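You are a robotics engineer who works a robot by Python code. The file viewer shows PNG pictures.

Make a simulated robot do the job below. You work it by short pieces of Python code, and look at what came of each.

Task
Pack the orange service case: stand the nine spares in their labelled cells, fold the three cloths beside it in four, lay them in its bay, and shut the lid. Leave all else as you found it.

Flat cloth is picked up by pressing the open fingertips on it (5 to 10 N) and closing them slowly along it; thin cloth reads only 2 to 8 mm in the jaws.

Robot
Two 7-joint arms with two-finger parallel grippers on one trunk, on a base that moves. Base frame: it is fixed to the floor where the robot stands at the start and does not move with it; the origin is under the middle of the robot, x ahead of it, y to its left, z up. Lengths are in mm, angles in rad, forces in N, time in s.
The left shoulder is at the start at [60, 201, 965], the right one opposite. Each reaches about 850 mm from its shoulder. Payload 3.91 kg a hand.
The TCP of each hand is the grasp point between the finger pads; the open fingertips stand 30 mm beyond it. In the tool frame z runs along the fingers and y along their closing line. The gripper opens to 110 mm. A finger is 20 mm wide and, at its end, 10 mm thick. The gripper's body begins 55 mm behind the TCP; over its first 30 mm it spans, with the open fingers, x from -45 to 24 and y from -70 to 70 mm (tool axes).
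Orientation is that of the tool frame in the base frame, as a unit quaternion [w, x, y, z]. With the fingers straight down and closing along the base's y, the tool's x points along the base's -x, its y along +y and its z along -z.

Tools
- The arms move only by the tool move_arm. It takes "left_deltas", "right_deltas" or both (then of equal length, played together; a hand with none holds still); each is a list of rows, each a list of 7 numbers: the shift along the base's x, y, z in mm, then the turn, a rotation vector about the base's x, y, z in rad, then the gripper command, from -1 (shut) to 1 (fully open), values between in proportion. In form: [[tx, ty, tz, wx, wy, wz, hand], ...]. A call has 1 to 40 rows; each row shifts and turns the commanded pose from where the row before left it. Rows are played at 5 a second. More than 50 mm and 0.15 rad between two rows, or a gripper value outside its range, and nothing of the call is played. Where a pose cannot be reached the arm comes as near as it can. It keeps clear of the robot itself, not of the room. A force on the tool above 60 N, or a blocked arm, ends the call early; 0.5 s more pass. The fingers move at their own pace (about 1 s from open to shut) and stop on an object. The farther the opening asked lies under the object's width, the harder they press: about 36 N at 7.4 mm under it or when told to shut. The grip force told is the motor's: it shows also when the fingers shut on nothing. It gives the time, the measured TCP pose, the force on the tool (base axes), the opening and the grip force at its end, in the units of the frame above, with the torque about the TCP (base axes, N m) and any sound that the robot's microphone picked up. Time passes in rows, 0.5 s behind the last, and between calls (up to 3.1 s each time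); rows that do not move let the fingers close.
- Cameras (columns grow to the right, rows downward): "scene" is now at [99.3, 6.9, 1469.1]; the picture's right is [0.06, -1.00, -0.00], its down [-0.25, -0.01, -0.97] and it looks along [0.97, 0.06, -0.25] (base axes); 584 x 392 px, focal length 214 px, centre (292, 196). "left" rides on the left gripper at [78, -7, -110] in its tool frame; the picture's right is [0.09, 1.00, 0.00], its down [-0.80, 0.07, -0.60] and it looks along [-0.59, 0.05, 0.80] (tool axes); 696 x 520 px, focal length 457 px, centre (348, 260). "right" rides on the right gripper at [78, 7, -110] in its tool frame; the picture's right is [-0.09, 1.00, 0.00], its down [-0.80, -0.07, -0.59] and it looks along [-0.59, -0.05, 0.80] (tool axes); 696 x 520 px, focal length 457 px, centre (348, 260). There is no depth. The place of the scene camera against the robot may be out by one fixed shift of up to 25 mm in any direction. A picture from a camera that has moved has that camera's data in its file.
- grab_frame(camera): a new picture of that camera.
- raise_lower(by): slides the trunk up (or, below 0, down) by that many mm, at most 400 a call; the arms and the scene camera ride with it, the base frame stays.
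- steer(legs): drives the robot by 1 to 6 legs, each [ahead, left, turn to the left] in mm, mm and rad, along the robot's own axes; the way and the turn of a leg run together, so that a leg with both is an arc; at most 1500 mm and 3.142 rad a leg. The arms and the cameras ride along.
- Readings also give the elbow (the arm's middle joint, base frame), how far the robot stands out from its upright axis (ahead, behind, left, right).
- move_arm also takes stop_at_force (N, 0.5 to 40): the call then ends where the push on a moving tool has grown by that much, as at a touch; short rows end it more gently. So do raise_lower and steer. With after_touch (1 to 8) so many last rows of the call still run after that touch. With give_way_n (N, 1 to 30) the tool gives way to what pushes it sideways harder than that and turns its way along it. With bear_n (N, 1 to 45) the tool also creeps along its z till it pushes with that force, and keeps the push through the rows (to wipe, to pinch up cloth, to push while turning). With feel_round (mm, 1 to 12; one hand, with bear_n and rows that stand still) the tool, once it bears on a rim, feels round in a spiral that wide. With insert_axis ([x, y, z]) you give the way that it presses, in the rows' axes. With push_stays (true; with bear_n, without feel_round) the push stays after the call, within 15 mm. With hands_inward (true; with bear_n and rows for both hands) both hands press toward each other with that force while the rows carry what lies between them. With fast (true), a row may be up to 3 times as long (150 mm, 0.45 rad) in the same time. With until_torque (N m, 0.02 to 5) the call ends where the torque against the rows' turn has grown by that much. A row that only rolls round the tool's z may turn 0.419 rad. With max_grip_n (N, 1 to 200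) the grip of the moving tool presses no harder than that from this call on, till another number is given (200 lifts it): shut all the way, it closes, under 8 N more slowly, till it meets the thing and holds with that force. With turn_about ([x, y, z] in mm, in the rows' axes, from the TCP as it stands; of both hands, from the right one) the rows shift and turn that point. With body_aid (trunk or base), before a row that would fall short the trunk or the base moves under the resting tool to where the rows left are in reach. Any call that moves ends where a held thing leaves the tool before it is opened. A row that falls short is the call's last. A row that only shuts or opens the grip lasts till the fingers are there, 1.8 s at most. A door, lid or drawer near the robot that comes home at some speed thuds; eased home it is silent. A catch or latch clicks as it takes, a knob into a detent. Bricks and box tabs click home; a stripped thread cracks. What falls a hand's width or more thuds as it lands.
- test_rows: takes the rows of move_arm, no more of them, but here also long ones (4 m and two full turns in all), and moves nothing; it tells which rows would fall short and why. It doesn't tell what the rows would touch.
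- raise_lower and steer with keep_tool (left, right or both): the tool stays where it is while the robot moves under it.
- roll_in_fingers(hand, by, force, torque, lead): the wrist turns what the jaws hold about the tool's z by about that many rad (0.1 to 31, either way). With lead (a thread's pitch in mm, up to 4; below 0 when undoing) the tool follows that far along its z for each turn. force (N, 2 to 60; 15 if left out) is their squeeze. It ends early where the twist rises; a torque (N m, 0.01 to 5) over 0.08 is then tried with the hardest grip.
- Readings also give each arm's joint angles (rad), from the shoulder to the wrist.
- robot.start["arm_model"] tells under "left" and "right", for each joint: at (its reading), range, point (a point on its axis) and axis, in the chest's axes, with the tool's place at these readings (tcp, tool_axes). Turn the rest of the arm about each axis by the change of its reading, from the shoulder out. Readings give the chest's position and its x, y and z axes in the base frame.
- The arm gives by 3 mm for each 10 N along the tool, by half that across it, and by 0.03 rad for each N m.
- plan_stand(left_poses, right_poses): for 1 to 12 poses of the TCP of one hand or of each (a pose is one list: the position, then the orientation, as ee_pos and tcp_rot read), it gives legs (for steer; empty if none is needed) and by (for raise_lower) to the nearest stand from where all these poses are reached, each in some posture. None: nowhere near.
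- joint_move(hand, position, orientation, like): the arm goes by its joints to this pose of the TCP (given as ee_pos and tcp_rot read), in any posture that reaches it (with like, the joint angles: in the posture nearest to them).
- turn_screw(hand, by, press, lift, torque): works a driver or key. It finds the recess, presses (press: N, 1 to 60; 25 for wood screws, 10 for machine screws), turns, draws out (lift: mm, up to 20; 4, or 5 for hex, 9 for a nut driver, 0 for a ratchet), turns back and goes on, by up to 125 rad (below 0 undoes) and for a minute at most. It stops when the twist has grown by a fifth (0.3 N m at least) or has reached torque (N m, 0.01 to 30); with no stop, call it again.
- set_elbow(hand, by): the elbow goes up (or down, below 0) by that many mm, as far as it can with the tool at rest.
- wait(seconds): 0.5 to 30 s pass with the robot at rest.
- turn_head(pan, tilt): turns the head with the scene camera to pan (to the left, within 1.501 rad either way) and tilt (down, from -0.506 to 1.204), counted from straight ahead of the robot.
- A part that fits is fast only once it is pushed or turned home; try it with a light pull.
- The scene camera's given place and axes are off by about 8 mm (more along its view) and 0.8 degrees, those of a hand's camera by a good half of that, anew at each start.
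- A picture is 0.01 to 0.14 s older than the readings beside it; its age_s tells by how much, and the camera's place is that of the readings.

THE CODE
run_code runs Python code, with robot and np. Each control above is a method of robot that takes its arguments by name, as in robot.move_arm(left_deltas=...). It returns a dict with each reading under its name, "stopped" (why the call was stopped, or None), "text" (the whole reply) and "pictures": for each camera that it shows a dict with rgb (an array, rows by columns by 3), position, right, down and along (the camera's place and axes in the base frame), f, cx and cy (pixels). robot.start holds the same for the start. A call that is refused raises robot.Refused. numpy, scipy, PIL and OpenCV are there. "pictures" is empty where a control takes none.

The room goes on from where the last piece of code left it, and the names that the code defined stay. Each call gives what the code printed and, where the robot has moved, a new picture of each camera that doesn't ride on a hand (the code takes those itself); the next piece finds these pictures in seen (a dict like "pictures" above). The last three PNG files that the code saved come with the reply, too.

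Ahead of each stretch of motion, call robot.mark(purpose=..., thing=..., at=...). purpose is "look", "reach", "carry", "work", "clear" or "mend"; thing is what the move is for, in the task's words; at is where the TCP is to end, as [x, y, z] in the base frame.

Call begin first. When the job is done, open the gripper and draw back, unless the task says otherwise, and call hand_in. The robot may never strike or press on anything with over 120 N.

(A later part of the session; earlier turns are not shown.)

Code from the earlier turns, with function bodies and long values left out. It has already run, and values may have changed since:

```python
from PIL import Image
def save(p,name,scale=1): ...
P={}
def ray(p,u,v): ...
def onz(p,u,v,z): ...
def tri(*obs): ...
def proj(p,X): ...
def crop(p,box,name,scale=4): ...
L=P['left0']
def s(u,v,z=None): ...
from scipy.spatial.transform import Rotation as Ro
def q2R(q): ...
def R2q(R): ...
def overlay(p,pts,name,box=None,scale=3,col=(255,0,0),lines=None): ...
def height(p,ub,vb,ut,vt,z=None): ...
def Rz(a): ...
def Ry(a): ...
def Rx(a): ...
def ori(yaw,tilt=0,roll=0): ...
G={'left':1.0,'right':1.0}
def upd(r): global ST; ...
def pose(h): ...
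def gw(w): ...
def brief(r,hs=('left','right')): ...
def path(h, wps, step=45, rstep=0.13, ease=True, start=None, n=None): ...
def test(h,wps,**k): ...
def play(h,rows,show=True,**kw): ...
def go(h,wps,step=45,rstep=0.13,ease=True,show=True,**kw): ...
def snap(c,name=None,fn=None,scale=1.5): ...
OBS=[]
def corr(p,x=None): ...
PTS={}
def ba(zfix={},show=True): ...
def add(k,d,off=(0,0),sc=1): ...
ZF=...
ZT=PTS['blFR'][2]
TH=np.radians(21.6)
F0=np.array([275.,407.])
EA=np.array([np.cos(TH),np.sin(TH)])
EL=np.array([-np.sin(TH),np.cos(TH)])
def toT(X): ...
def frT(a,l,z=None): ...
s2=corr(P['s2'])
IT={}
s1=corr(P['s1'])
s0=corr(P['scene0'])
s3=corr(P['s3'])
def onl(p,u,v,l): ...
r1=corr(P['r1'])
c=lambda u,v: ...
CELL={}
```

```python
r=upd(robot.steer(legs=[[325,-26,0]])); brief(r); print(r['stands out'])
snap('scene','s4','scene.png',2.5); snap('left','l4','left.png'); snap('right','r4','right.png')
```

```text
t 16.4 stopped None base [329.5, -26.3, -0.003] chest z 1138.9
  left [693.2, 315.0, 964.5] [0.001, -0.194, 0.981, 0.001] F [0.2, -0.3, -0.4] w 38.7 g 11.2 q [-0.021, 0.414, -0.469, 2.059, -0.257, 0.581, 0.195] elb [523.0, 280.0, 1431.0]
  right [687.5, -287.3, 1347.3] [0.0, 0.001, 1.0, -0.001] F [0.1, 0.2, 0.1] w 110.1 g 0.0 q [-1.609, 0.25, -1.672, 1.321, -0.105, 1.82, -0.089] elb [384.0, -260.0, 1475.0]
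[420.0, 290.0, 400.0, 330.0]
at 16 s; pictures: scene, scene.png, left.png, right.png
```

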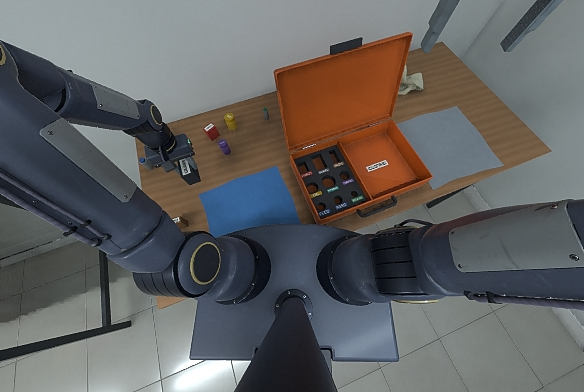

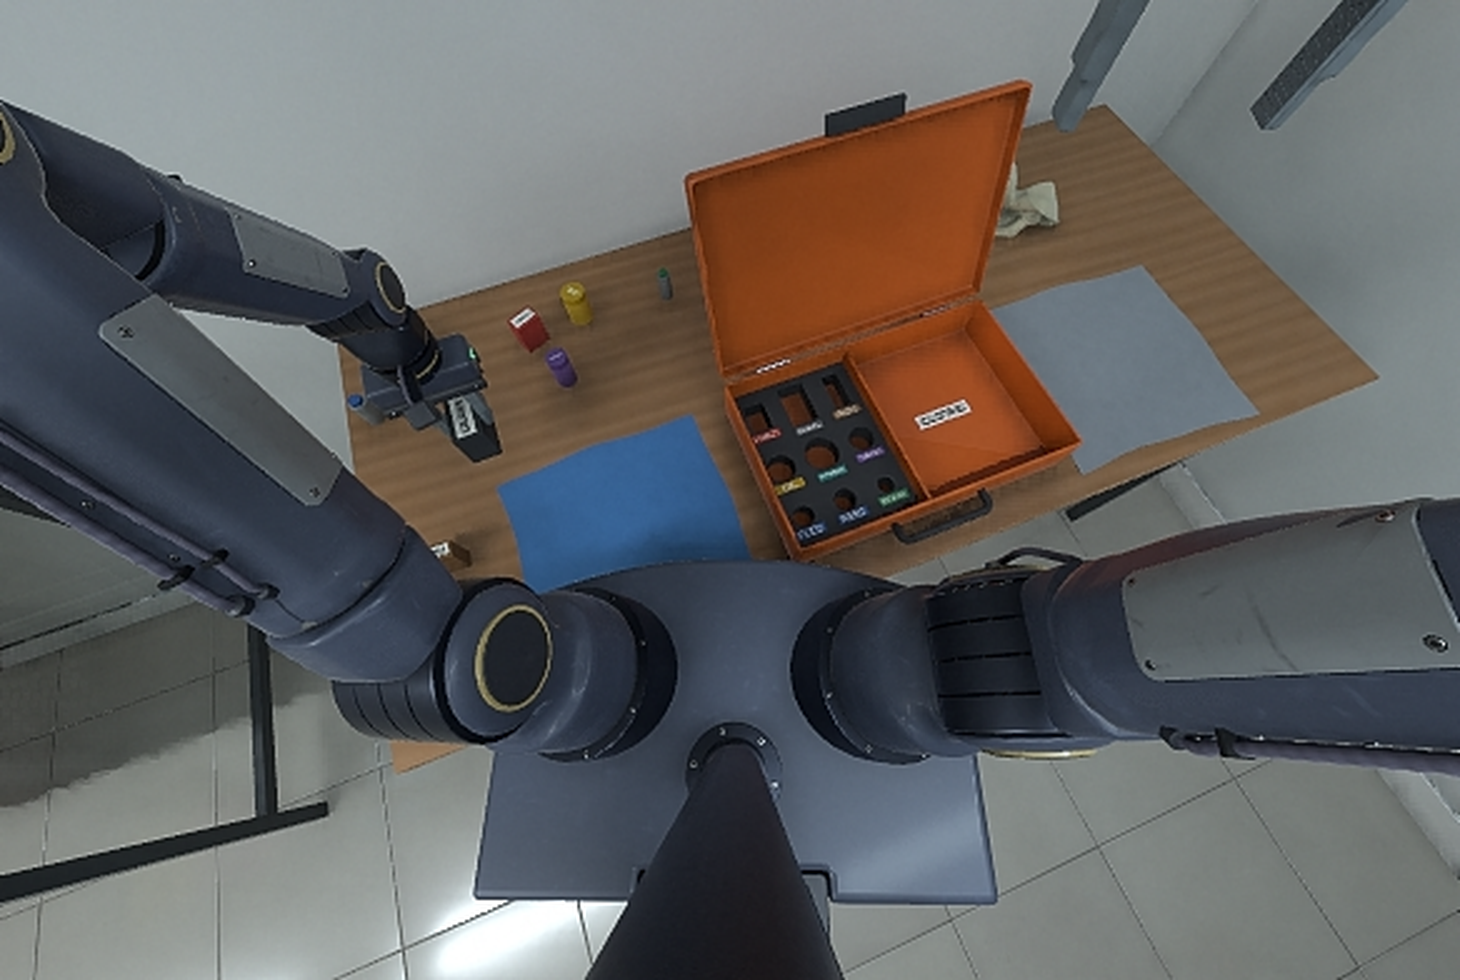

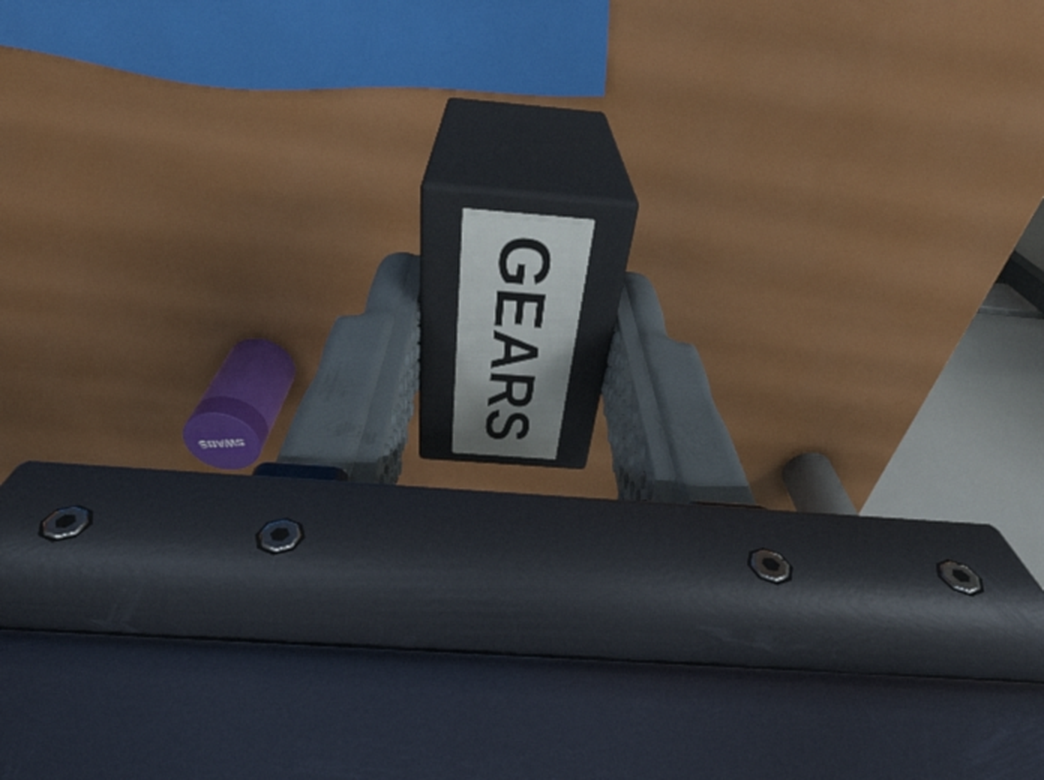

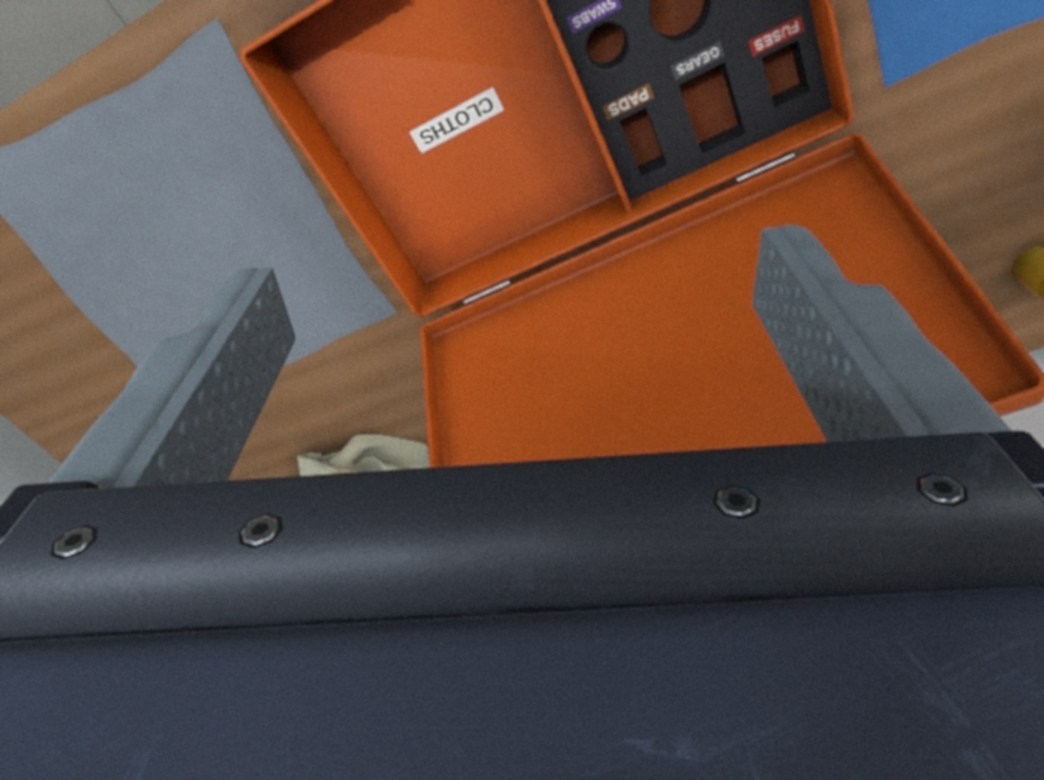

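```python
YT=21.6
wp=[(frT(290,-450,965),ori(YT)),(frT(275,-640,950),),(frT(280,-680,915),)]
print(test('left',wp+[(frT(286,-681,850),)]))
r=go('left',wp)
p=snap('left','c1','left.png',2)
crop(P['r4'],(340,0,600,150),'a.png',5)
```

```text
every row is in reach
t 19.2 stopped None base [329.5, -26.4, -0.003] chest z 1139.0
  left [784.6, -123.4, 914.8] [0.0, -0.19, 0.982, 0.0] F [0.1, 0.2, -0.6] w 38.7 g 11.2 q [-0.777, 1.166, -0.267, 1.407, -0.047, 0.796, 1.059] elb [609.0, 18.0, 1339.0]
  >> left joints allow a turn about the tool's z of: [4.712, -2.618]
at 19 s; pictures: scene, left.png, a.png
```

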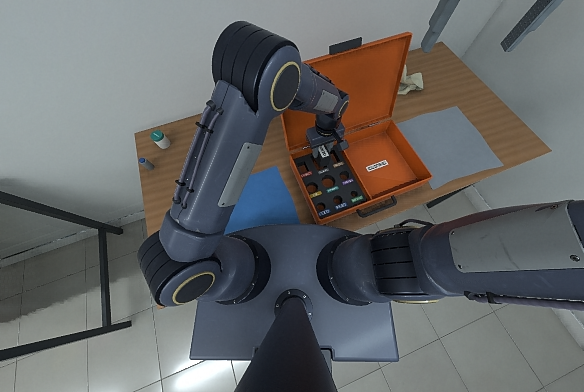

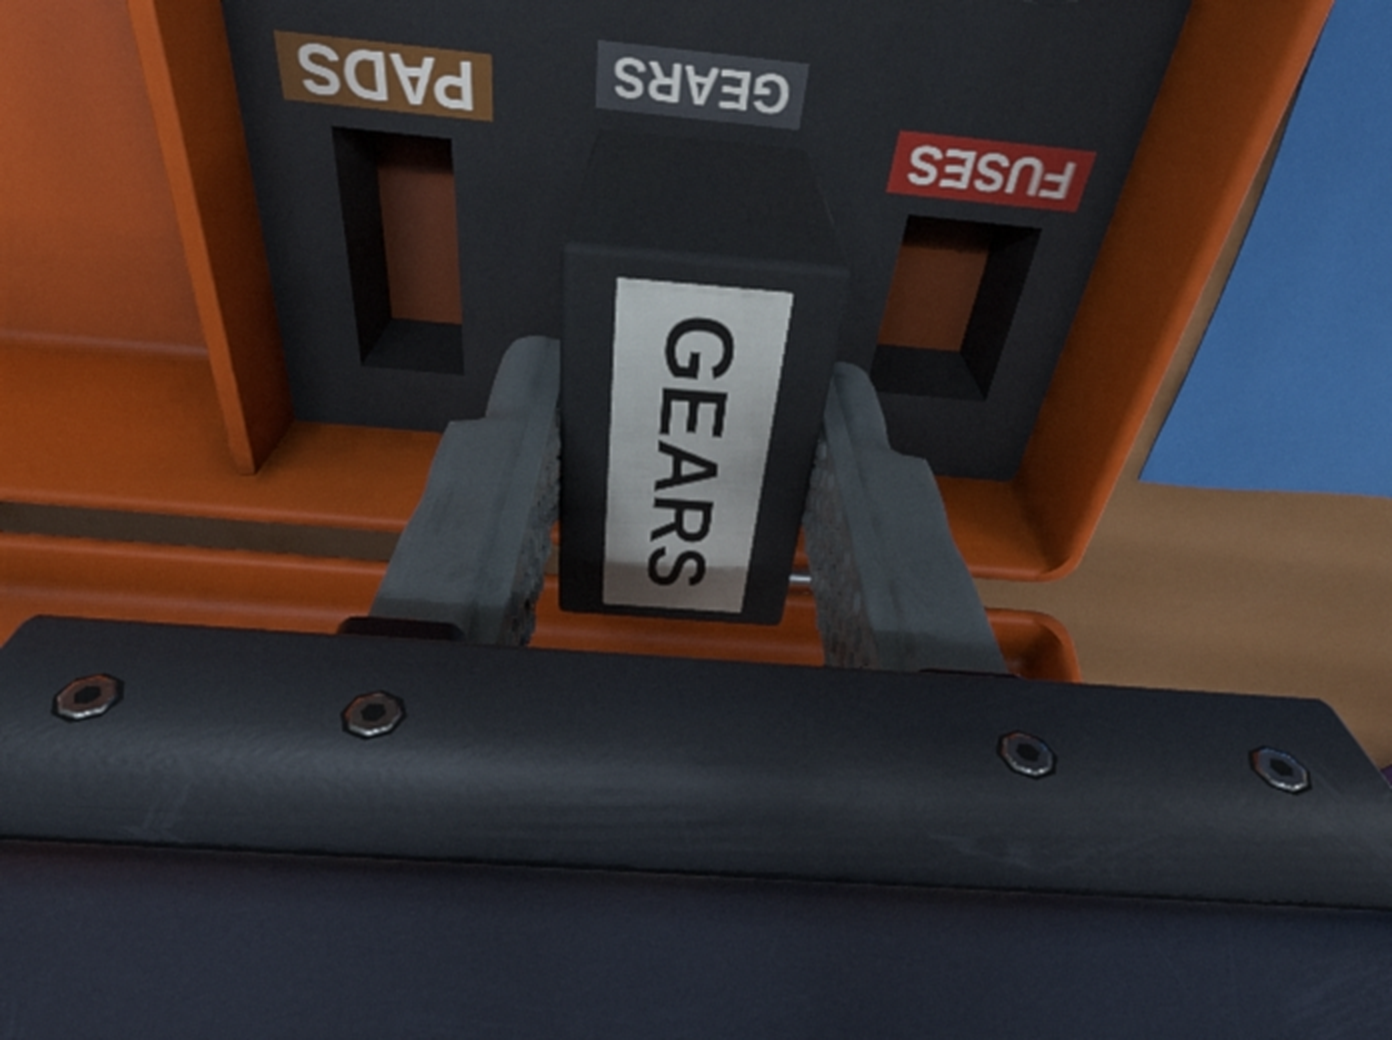

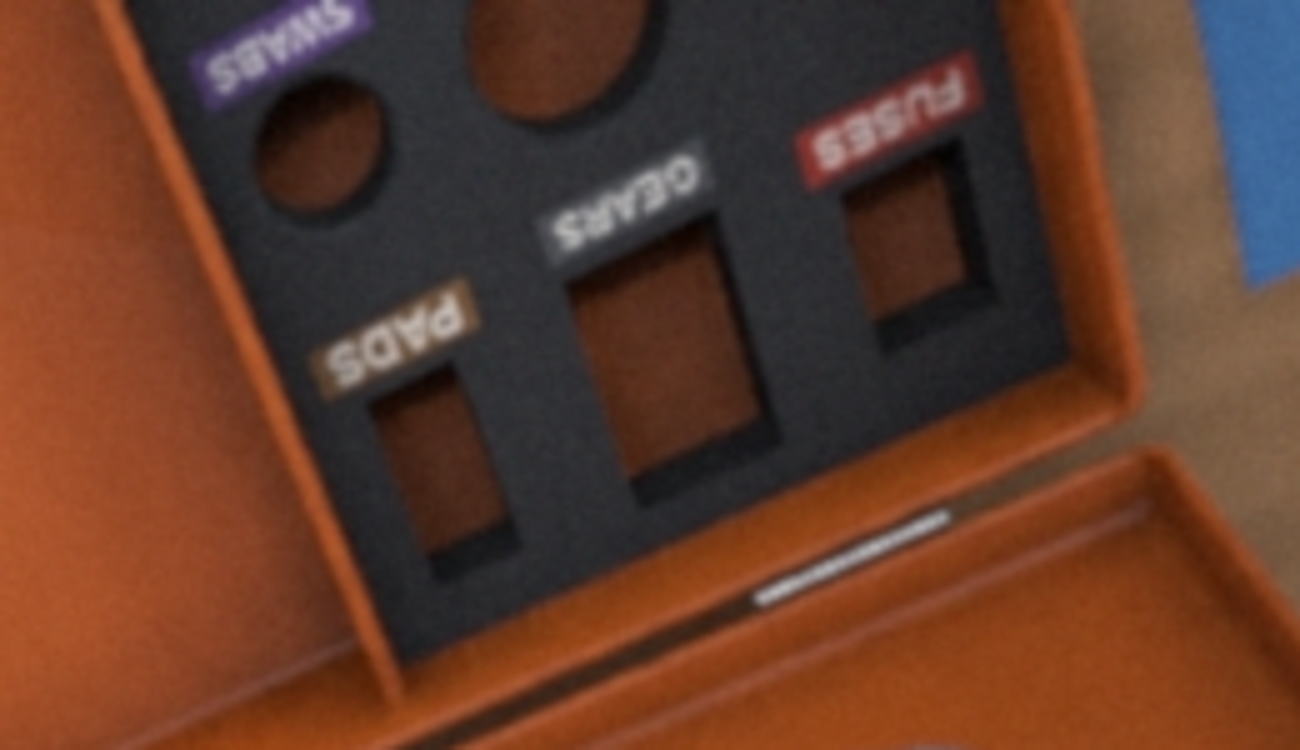

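```python
import cv2
def cropg(p,box,name,scale=4,gamma=0.55,lo=0,hi=200):
    a=np.asarray(p['rgb']).astype(float)[box[1]:box[3],box[0]:box[2]]
    a=(np.clip((a-lo)/(hi-lo),0,1)**gamma*255).astype(np.uint8)
    im=Image.fromarray(a); im.resize((int(im.width*scale),int(im.height*scale)),Image.BICUBIC).save(name)
cropg(P['c1'],(120,0,360,220),'a.png',6,0.7,5,120)
cropg(P['c1'],(350,10,590,230),'b.png',6,0.7,5,120)
```

```text
at 19 s; pictures: a.png, b.png
```

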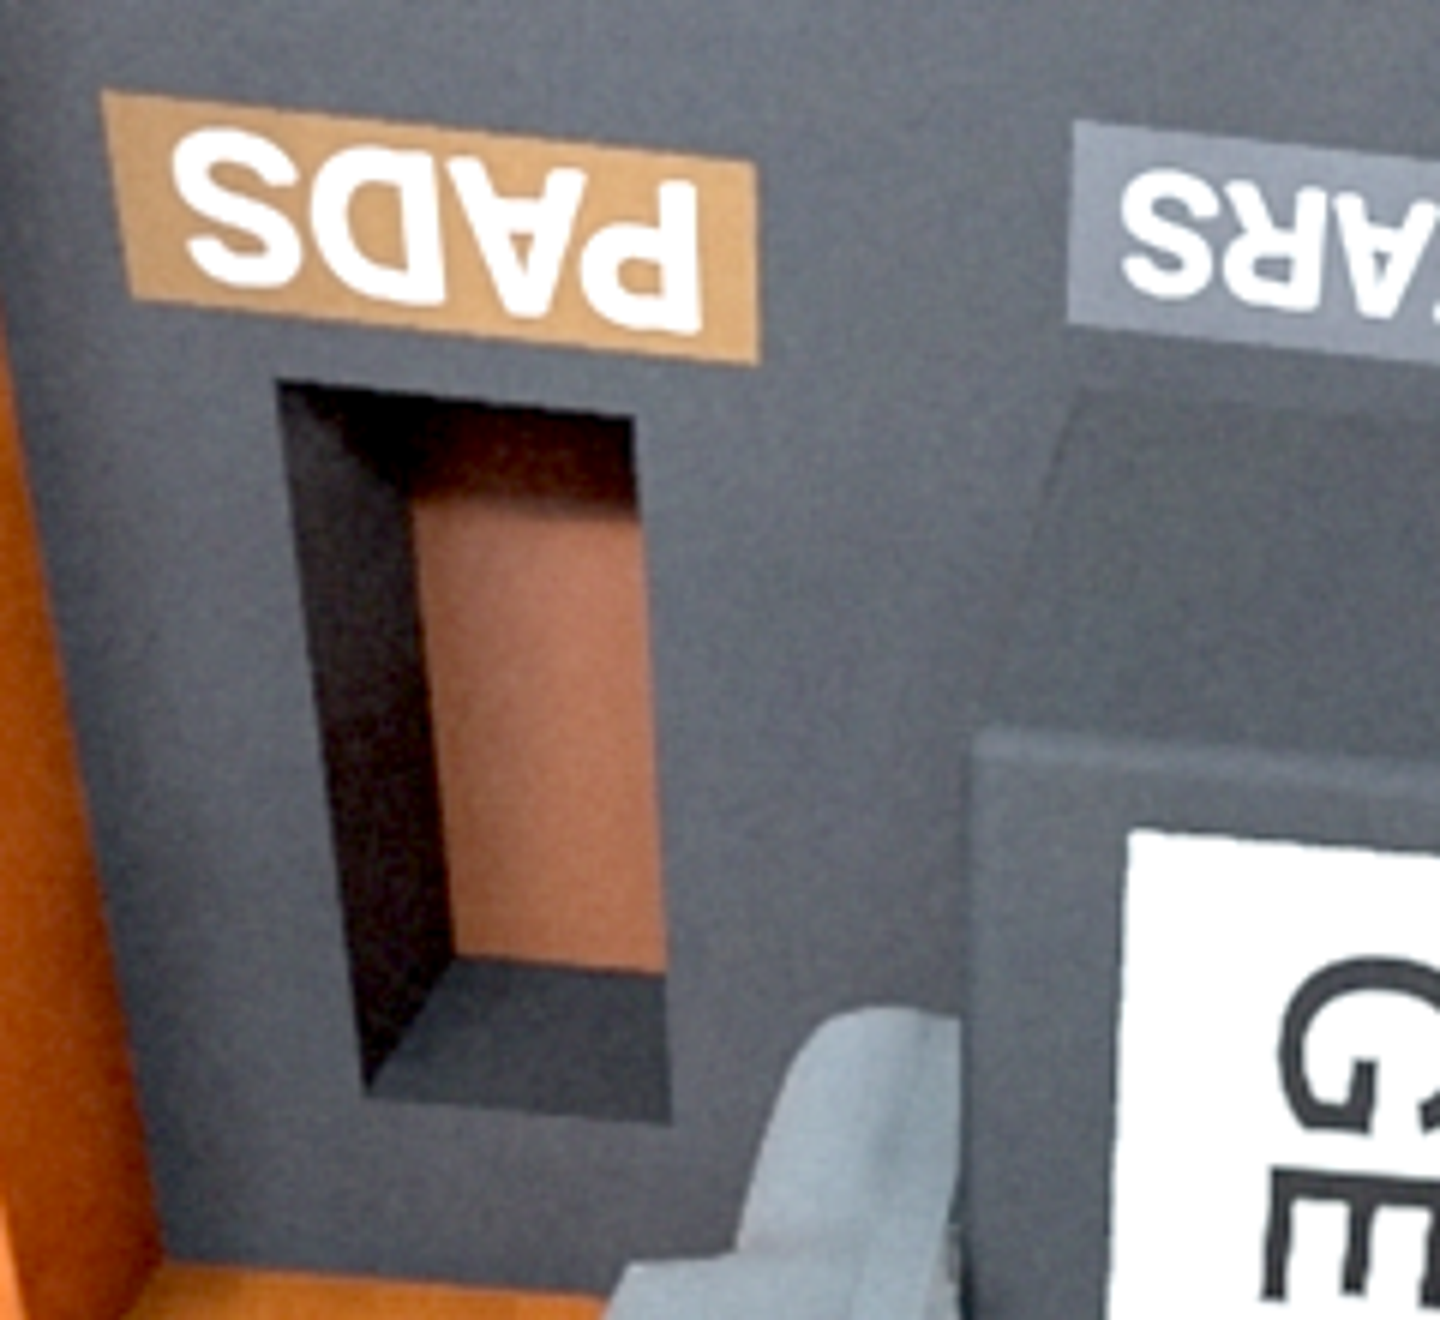

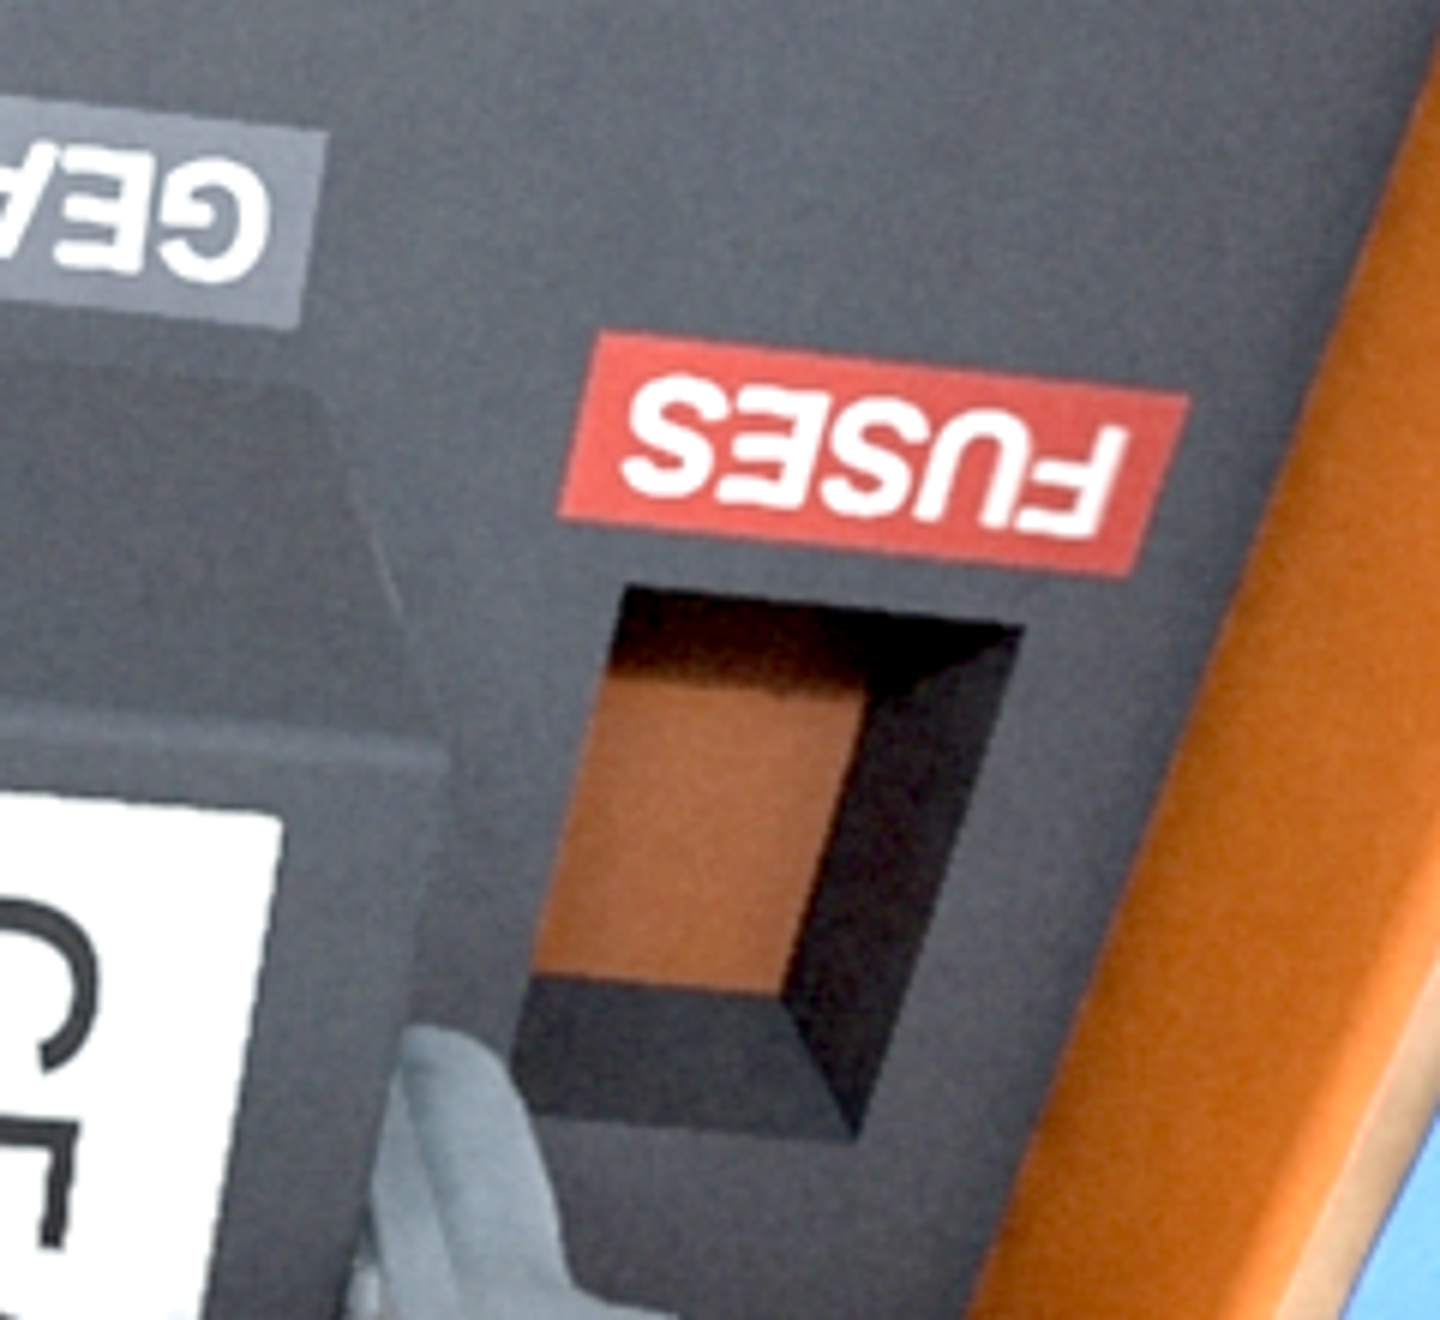

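```python
add('c1',{'pL1':(100,88),'pL2':(755,163),'pL3':(761,367),'pL4':(133,297),'p1':(274,378),'p2':(636,417),'p3':(672,1125),'p4':(366,1096),'gL1':(1074,119),'gL4':(1067,322)},(120,0),6)
add('c1',{'gL2':(331,132),'gL3':(298,330),'fL1':(600,328),'fL2':(1191,397),'fL3':(1129,578),'fL4':(556,516),'f1':(626,582),'f2':(1026,627),'f3':(859,1143)},(350,10),6)
add('c1',{'blBR':(1140,482)},(0,0),2)
add('r4',{'pL1':(306,355),'pL2':(466,279),'pL3':(483,328),'pL4':(326,403),'p1':(368,404),'p2':(455,364),'p3':(524,546),'p4':(437,585),'gL1':(534,218),'gL2':(700,138),'gL3':(716,187),'gL4':(551,266),
 'fL1':(793,141),'fL2':(971,51),'fL3':(985,104),'fL4':(809,192),'f1':(843,192),'f2':(962,138),'f3':(1000,303),'f4':(884,358),'ge1':(566,286),'ge2':(717,211),'ge3':(783,442),'ge4':(640,510),'blBR':(1250,292)},(340,0),5)
add('r1',{'ge3':(718,1025),'ge4':(610,1062),'f3':(872,943),'f4':(790,975),'p3':(522,1086),'p4':(458,1105),'fL1':(716,846),'fL2':(846,799),'fL4':(728,880)},(320,70),5)
for k in 'pL1 pL2 pL3 pL4 p1 p2 p3 p4 gL1 gL2 gL3 gL4 fL1 fL2 fL3 fL4 f1 f2 f3 f4 ge1 ge2 ge3 ge4'.split(): ZF[k]='foam'
ba(ZF)
for k,v in PTS.items(): print(k,toT(v),end='; ')
print()
pc=corr(P['c1'])
b=onz(pc,120+366/6,1096/6,PTS['p4'][2]); o,d=ray(pc,120+456/6,957/6); print('floor',o+d*((b-o)[:2]@d[:2])/(d[:2]@d[:2]))
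# box in hand
tp,tR=P['gears_g']['tp'],P['gears_g']['tR']
print('label in tool',[(tR.T@(PTS[k]-tp)).round(1) for k in('g1','g2','g3','g4')])
zt=pose('left')[0][2]+(PTS['g1'][2]-tp[2])
print('label now',[toT(onz(pc,u/2,v/2,zt)) for u,v in [(617,276),(794,293),(741,613),(603,605)]])
print('box now',[toT(onz(pc,u/2,v/2,zt)) for u,v in [(563,243),(851,270),(782,625),(559,610)]],toT(pose('left')[0]))
```

```text
left [-0.4 -1.3  2.3] [-0.1   0.47 -0.22]
right [0.1 2.7 0.8] [-0.29  0.31 -0.05]
scene [-3.9 11.6 -2.6] [ 0.54 -0.3   0.06]
{'T': np.float64(778.4), 'foam': np.float64(812.6), 'g': np.float64(836.6)}
rms 0.47 []
blBR [ 352.5 -527.2  778.4]; blFL [  20.5 -207.   778.4]; blFR [  29.5 -528.8  778.3]; cFL [  67.9 -578.8  843.9]; g1 [ 32.9 -67.5 836.5]; g2 [ 32.6 -43.5 836.7]; g3 [ 91.2 -42.6 836.7]; g4 [ 91.7 -66.6 836.6]; hBr [ 116.2 -746.   812.6]; hF1 [ 116.1 -615.   812.6]; hF2 [ 114.9 -680.3  812.6]; hOil [ 195.5 -614.6  812.6]; oilA [ 159.7 -638.2  812.7]; oilB [ 173.9 -637.9  812.7]; oilC [ 173.3 -592.5  812.6]; oilD [ 159.5 -592.6  812.6]; f1 [ 265.1 -631.2  812.6]; f2 [ 265.5 -599.7  812.6]; f3 [ 310.8 -599.6  812.7]; f4 [ 311.  -630.8  812.6]; fL1 [ 247.2 -637.7  812.6]; fL2 [ 247.6 -593.1  812.6]; fL3 [ 260.9 -593.   812.6]; fL4 [ 260.8 -637.8  812.7]; gL1 [ 236.3 -703.6  812.6]; gL2 [ 236.4 -659.3  812.6]; gL3 [ 249.5 -659.4  812.6]; gL4 [ 249.3 -703.6  812.6]; ge1 [ 255.  -701.8  812.6]; ge2 [ 255.1 -660.7  812.6]; ge3 [ 320.7 -661.1  812.6]; ge4 [ 320.7 -702.1  812.6]; p1 [ 258.9 -760.4  812.6]; p2 [ 259.1 -734.6  812.6]; p3 [ 316.5 -734.8  812.6]; p4 [ 316.3 -760.3  812.6]; pL1 [ 241.  -769.7  812.6]; pL2 [ 241.3 -725.4  812.6]; pL3 [ 254.6 -725.4  812.6]; pL4 [ 254.4 -769.6  812.6]; 
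floor [ 849.16851391 -183.31105022  784.29842455]
label in tool [array([ 29.6, -12.3,   9.6]), array([29.6, 11.7,  9.5]), array([-29.1,  11.8,   9.6]), array([-29.2, -12.3,   9.7])]
label now [array([ 249.2, -693.1,  905.1]), array([ 249.2, -669.1,  905.1]), array([ 307.8, -668.7,  905.1]), array([ 308.2, -692.5,  905.1])]
box now [array([ 245.4, -700.3,  905.1]), array([ 245.3, -662.1,  905.1]), array([ 309.9, -661.2,  905.1]), array([ 310.1, -700. ,  905.1])] [ 278.6 -680.7  914.8]
at 19 s; pictures: none, as the robot has not moved
```

```python
def yaw_of(R): v=R[:,1]; return np.degrees(np.arctan2(-v[0],v[1]))
print(yaw_of(pose('left')[1]))
Rg=ori(yaw_of(pose('left')[1])-0.7)
r=go('left',[(frT(287.9,-681.3,895),Rg),(frT(287.9,-681.3,885),)],step=15)
print(toT(pose('left')[0]),yaw_of(pose('left')[1]))
p=snap('left','c2'); cropg(p,(120,0,600,300),'a.png',3,0.7,5,140)
```

```text
21.90086852288856
t 21.0 stopped None base [329.5, -26.4, -0.003] chest z 1138.9
  left [794.4, -119.1, 885.1] [0.0, -0.181, 0.983, 0.001] F [0.1, -0.2, -0.8] w 38.7 g 11.7 q [-0.735, 1.234, -0.262, 1.37, -0.052, 0.757, 1.028] elb [624.0, 14.0, 1318.0]
  >> left joints allow a turn about the tool's z of: [4.712, -2.618]
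[ 289.3 -680.4  885.1] 20.866069892465568
at 21 s; pictures: scene, a.png
```

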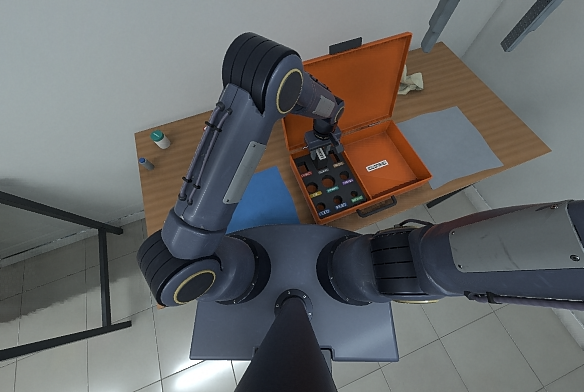

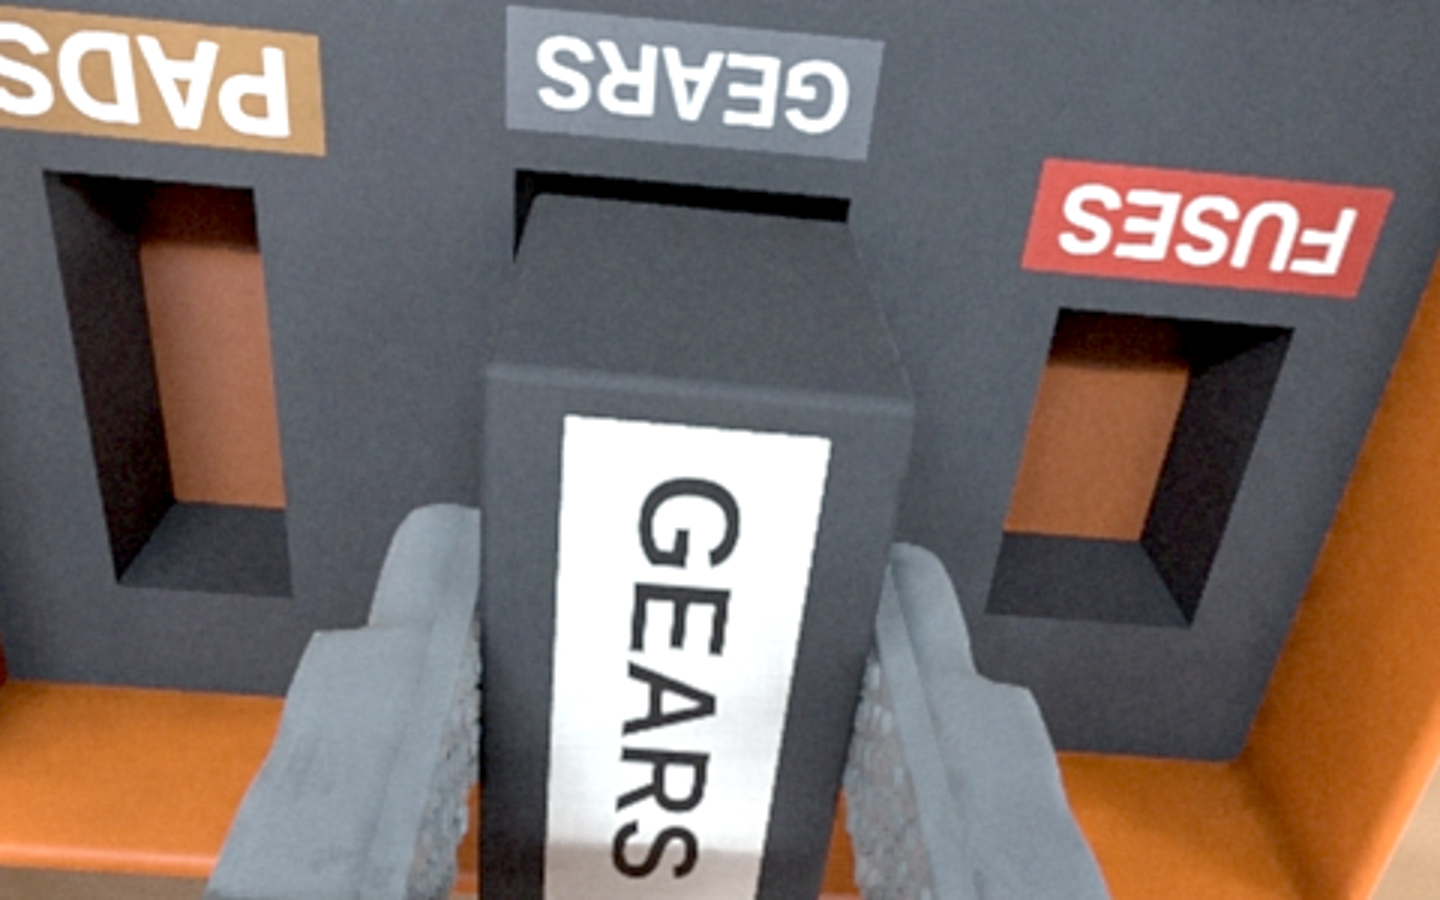

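```python
CMD={'left':(frT(289.3,-680.6,885.2),ori(20.9)),'right':pose('right')}
def cmd(h): return CMD[h][0].copy(),CMD[h][1].copy()
_path=path
def path(h,wps,step=45,rstep=0.13,ease=True,start=None,n=None): return _path(h,wps,step,rstep,ease,cmd(h) if start is None else start,n)
def advance(h,rows):
    p,R=cmd(h)
    for w in rows: p=p+np.array(w[:3]); R=Ro.from_rotvec(w[3:6]).as_matrix()@R
    CMD[h]=(p,R)
def settle(h,r,special=False):
    p,R=pose(h)
    if special or r['stopped'] or np.linalg.norm(p-CMD[h][0])>4 or Ro.from_matrix(R@CMD[h][1].T).magnitude()>0.03:
        CMD[h]=(p,R)
def play(h,rows,show=True,**kw):
    for i in range(0,len(rows),40):
        r=upd(robot.move_arm(**{h+'_deltas':rows[i:i+40]},**kw)); G[h]=rows[i:i+40][-1][6]
        advance(h,rows[i:i+40]); settle(h,r,'bear_n' in kw or 'give_way_n' in kw)
        if r['stopped']: break
    if show: rep(r,h)
    return r
def rep(r,*hs):
    for h in hs:
        p,R=pose(h); print(h,'t',r['time'],'T',toT(p),'err',(p-CMD[h][0]).round(1),'rot',np.degrees(Ro.from_matrix(R@CMD[h][1].T).as_rotvec()).round(1),'yawT',round(yaw_of(R)-YT,1),'F',r[h+'_contact_force'],'w',r[h+'_gripper_width'],'g',r[h+'_gripper_force'],'stopped',r['stopped'])
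    known=('time','left_','right_','trunk travel','robot x','stands out','chest','head pan','left joints allow','right joints allow')
    for ln in r['text'].split('\n'):
        if not ln.startswith(known): print('  >>',ln)
add('c2',{'gL1':(507,4),'gL2':(886,42),'gL3':(866,161),'gL4':(506,127),'ge1':(515,168),'ge2':(851,199),'p1':(42,168),'p2':(254,186),'p3':(292,598),'p4':(117,583),'f1':(1059,307),'f2':(1296,327),'f3':(1193,627),'f4':(986,612),'fL1':(1045,157),'fL2':(1395,190),'fL3':(1357,298),'fL4':(1021,267)},(120,0),3)
ba(ZF)
pc=corr(P['c2'])
for k in 'ge1 ge2 ge3 ge4 f1 f3 p1 p3'.split(): print(k,toT(PTS[k]))
for z in (815,817,819): print(z,[toT(onz(pc,120+u/3,v/3,z)) for u,v in [(535,193),(848,222)]])
print([toT(onz(pc,u/2,v/2,885.1-9.6)) for u,v in [(563,243),(851,270),(782,625),(559,610)]])
```

```text
left [-0.4 -1.2  2.4] [-0.05  0.48 -0.19]
right [0.1 2.7 0.7] [-0.27  0.31 -0.06]
scene [-4.  11.9 -2.7] [ 0.53 -0.3   0.06]
{'T': np.float64(778.1), 'foam': np.float64(812.8), 'g': np.float64(836.9)}
rms 0.49 []
ge1 [ 253.8 -702.3  812.8]
ge2 [ 254.  -660.5  812.8]
ge3 [ 320.4 -661.   812.8]
ge4 [ 320.4 -702.   812.8]
f1 [ 265.  -631.3  812.8]
f3 [ 310.6 -599.5  812.8]
p1 [ 258.6 -760.1  812.8]
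p3 [ 316.4 -734.7  812.8]
815 [array([ 255.9, -699.6,  815. ]), array([ 256.1, -660.8,  815. ])]
817 [array([ 255.4, -699.5,  817. ]), array([ 255.7, -661.1,  817. ])]
819 [array([ 254.9, -699.3,  819. ]), array([ 255.2, -661.4,  819. ])]
[array([ 255.7, -699.2,  875.5]), array([ 256.3, -660.9,  875.5]), array([ 320.8, -661.1,  875.5]), array([ 320.3, -700. ,  875.5])]
at 21 s; pictures: none, as the robot has not moved
```

```python
def dT(da,dl,dz=0): return np.array([*(da*EA+dl*EL),dz])
p0,R0=cmd('left')
rows=[[*dT(-0.8,-1.0,-1),0,0,0,-1],[0,0,-3,0,0,0,-1],[0,0,-4,0,0,0,-1]]+[[0,0,-5,0,0,0,-1]]*6
r=play('left',rows,stop_at_force=5)
p=snap('left','c3'); cropg(p,(120,0,600,300),'a.png',3,0.7,5,140)
```

```text
left t 23.5 T [ 287.8 -681.2  852. ] err [0. 0. 0.] rot [0. 0. 0.] yawT -0.7 F [0.0, 0.0, -0.7] w 38.7 g 12.0 stopped stopped in row 9 (left hand): the force on the tool changed by as much as was asked; the commanded pose now lies on the row's line, as far along as the tool got
  >> stopped in row 9 (left hand): the force on the tool changed by as much as was asked; the commanded pose now lies on the row's line, as far along as the tool got
at 24 s; pictures: scene, a.png
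```

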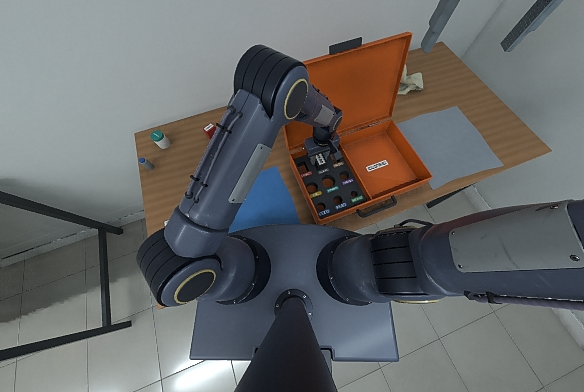

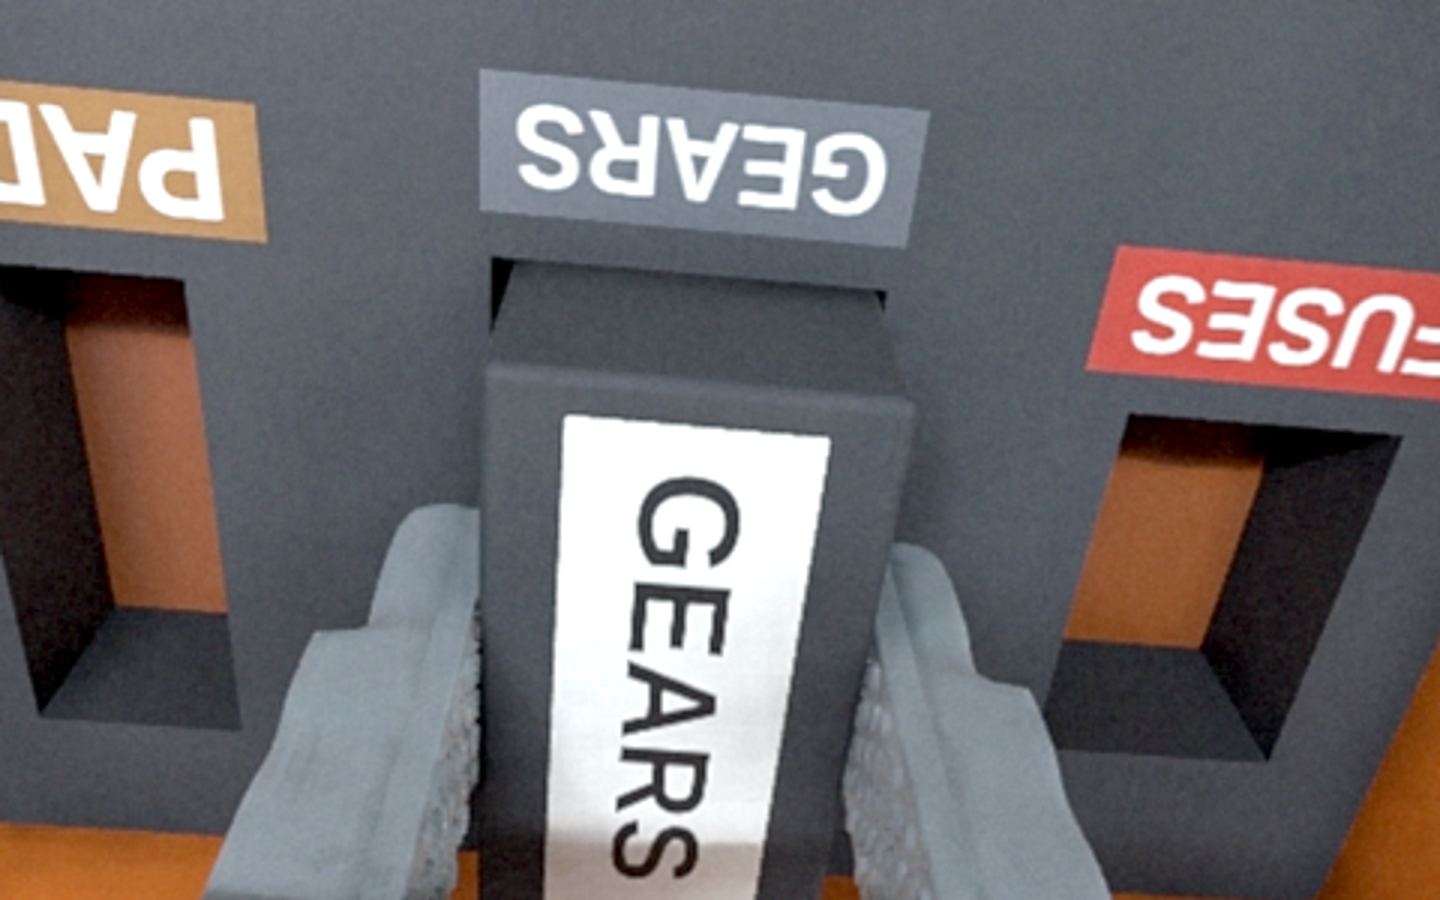

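```python
ZT=778.; ZFOAM=812.8
cL=corr(L); c=lambda u,v:(536+u/5,v/5)
T=np.array([onz(cL,*c(*q),836.5) for q in [(131,1032),(360,990),(352,1074),(127,1113)]]); pads=T.mean(0); print(pads)
robot.mark(purpose="clear",thing="GEARS box",at=frT(288,-681,900).tolist())
r=play('left',[[0,0,0,0,0,0,gw(52)]],show=False)
robot.mark(purpose="reach",thing="PADS box",at=[*pads[:2],846])
wp=[(frT(287,-681,900),None,52),(frT(280,-620,935),ori(30),52),(frT(300,-330,950),ori(75),50),([*pads[:2],925],ori(107.5),50)]
print(test('left',wp+[([*pads[:2],846],)]))
```

```text
[548.11877306 387.33994451 836.5       ]
every row is in reach
at 24 s; pictures: scene
```

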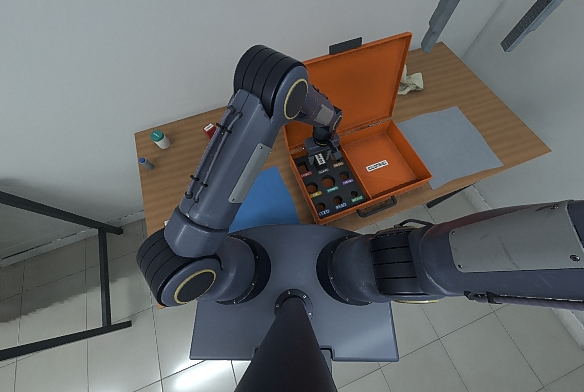

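```python
r=go('left',wp)
p=snap('left','pads_h'); cropg(p,(180,0,520,300),'a.png',4,0.9,0,230)
```

```text
left t 28.5 T [ 247.6 -119.1  925.3] err [1.  0.1 0.3] rot [-0.1 -0.2  0.2] yawT 86.1 F [0.0, 0.2, 0.0] w 51.7 g 0.0 stopped None
at 29 s; pictures: scene, a.png
```

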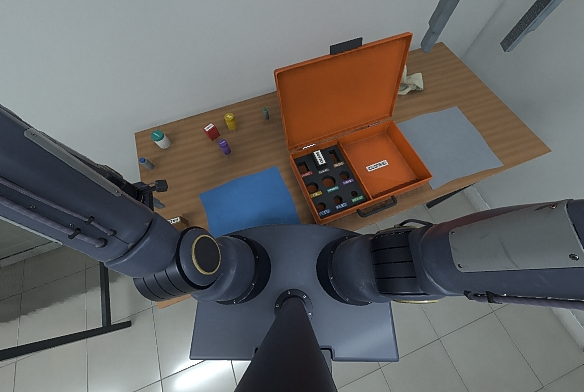

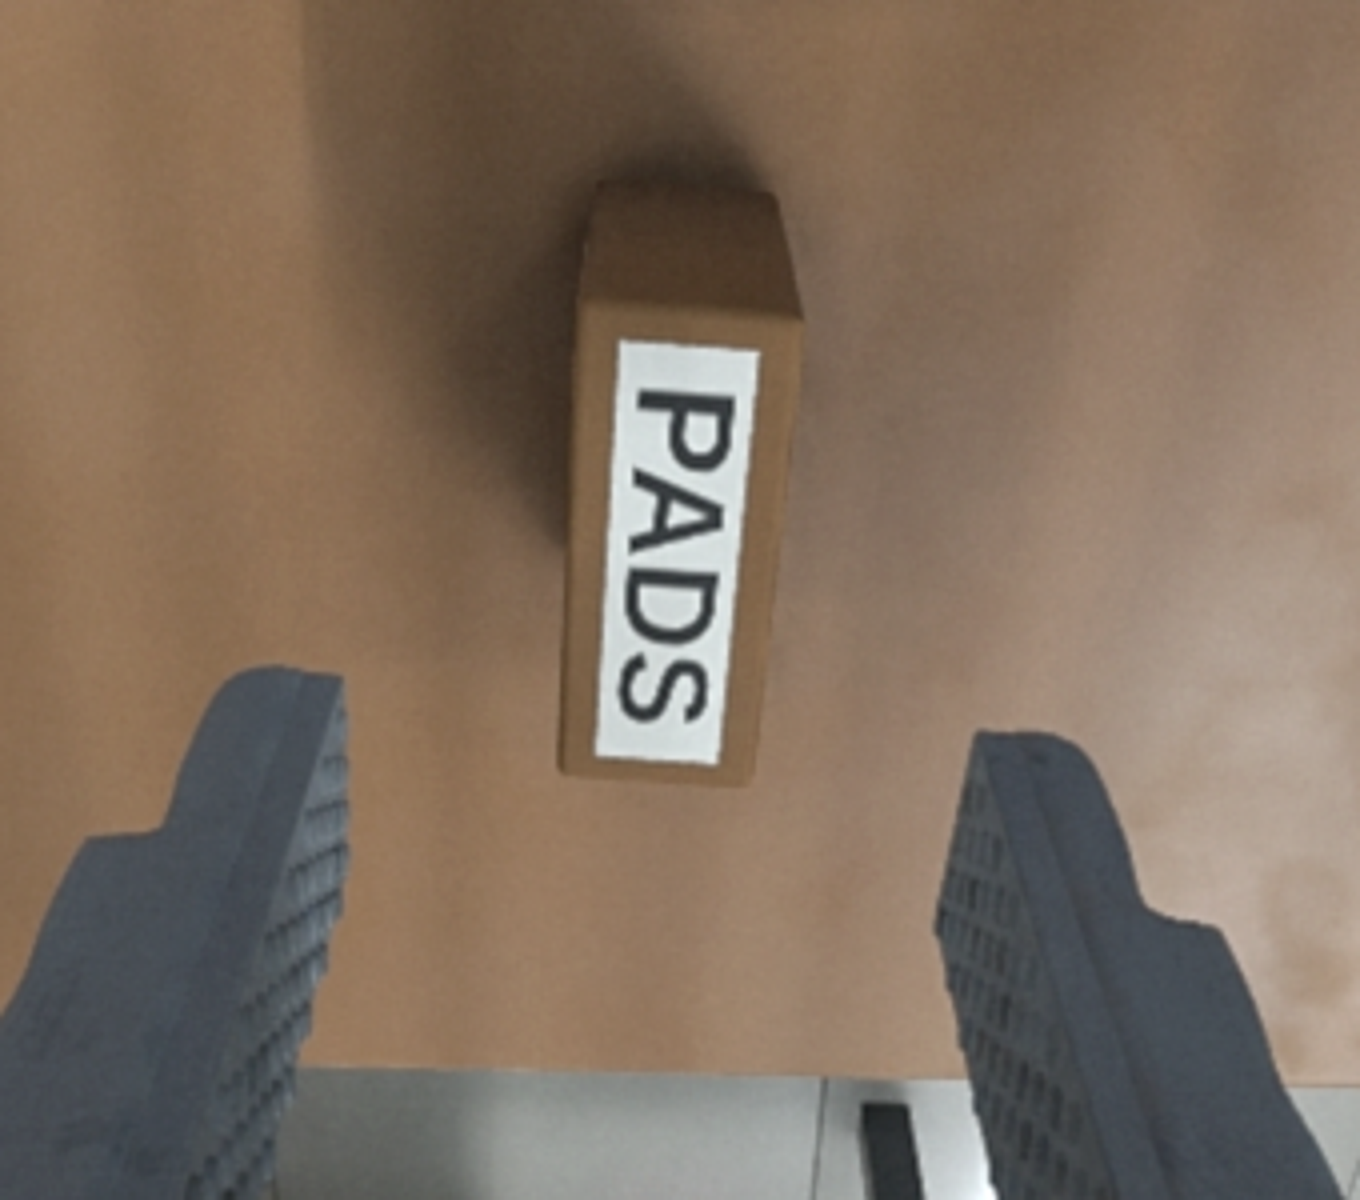

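```python
add('pads_h',{'q1':(619,339),'q2':(761,351),'q3':(719,766),'q4':(595,755),(10,-25.85,30):(342,677),(10,25.85,30):(975,733),(-10,25.85,30):(936,922)},(180,0),4)
add('left0',{'q1':(141,1047),'q2':(143,1101),'q3':(352,1064),'q4':(350,1007)},(536,0),5)
# the label's corners in left0, matched by the text's direction
OBS[-4:]=[]
add('left0',{'q1':(141,1047),'q2':(143,1101),'q3':(352,1064),'q4':(350,1007)},(536,0),5)
print([tri((corr(P['pads_h']),180+a/4,b/4),(corr(L),536+c_/5,d/5)) for (a,b),(c_,d) in [((619,339),(141,1047)),((761,351),(143,1101)),((619,339),(143,1101)),((761,351),(141,1047))]])
```

```text
[(array([560.7, 374.9, 814.2]), [0.4, 0.4]), (array([552.5, 357.8, 855.9]), [1.6, 1.6]), (array([563.1, 368. , 837.5]), [0.4, 0.4]), (array([549. , 363.3, 835.7]), [0.9, 0.9])]
at 29 s; pictures: none, as the robot has not moved
```

```python
OBS[-4:]=[]
add('left0',{'q2':(141,1047),'q1':(143,1101),'q4':(352,1064),'q3':(350,1007)},(536,0),5)
for k in('q1','q2','q3','q4'): ZF[k]='q'
ba(ZF)
Q=np.array([PTS[k] for k in('q1','q2','q3','q4')]); cen=Q.mean(0); d=Q[2]+Q[3]-Q[0]-Q[1]; yw=np.degrees(np.arctan2(d[1],d[0])); print(cen,yw)
def grasp(h,X,R,w,pre=30,force=12):
    X=np.array(X,float)
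    go(h,[(X-R[:,2]*pre if pre>0 else X+[0,0,-pre],R,w),(X,)],step=30,show=False)
    return play(h,[[0,0,0,0,0,0,-1]],max_grip_n=force)
r=grasp('left',[cen[0],cen[1],846],ori(yw),44)
p=snap('left','pads_g'); cropg(p,(220,20,480,330),'a.png',4,0.9,0,230)
```

```text
left [-0.2 -1.2  2.1] [-0.04  0.49 -0.21]
right [0.  2.8 0.6] [-0.25  0.33 -0.07]
scene [-4.1 12.  -2.9] [ 0.52 -0.31  0.06]
{'T': np.float64(778.0), 'foam': np.float64(812.9), 'g': np.float64(837.4), 'q': np.float64(837.0)}
rms 0.57 [('right0', (-10, 55, 30), [-0.8, 2.0]), ('pads_h', (10, -25.85, 30), [3.8, -0.5])]
[547.83406232 388.83217841 837.03213127] 108.79331448951744
left t 31.9 T [ 247.4 -118.1  845.9] err [ 0.7 -0.5 -0.1] rot [0.1 0.1 0.3] yawT 87.5 F [0.0, 0.5, 2.7] w 23.0 g 10.2 stopped None
at 32 s; pictures: scene, a.png
```

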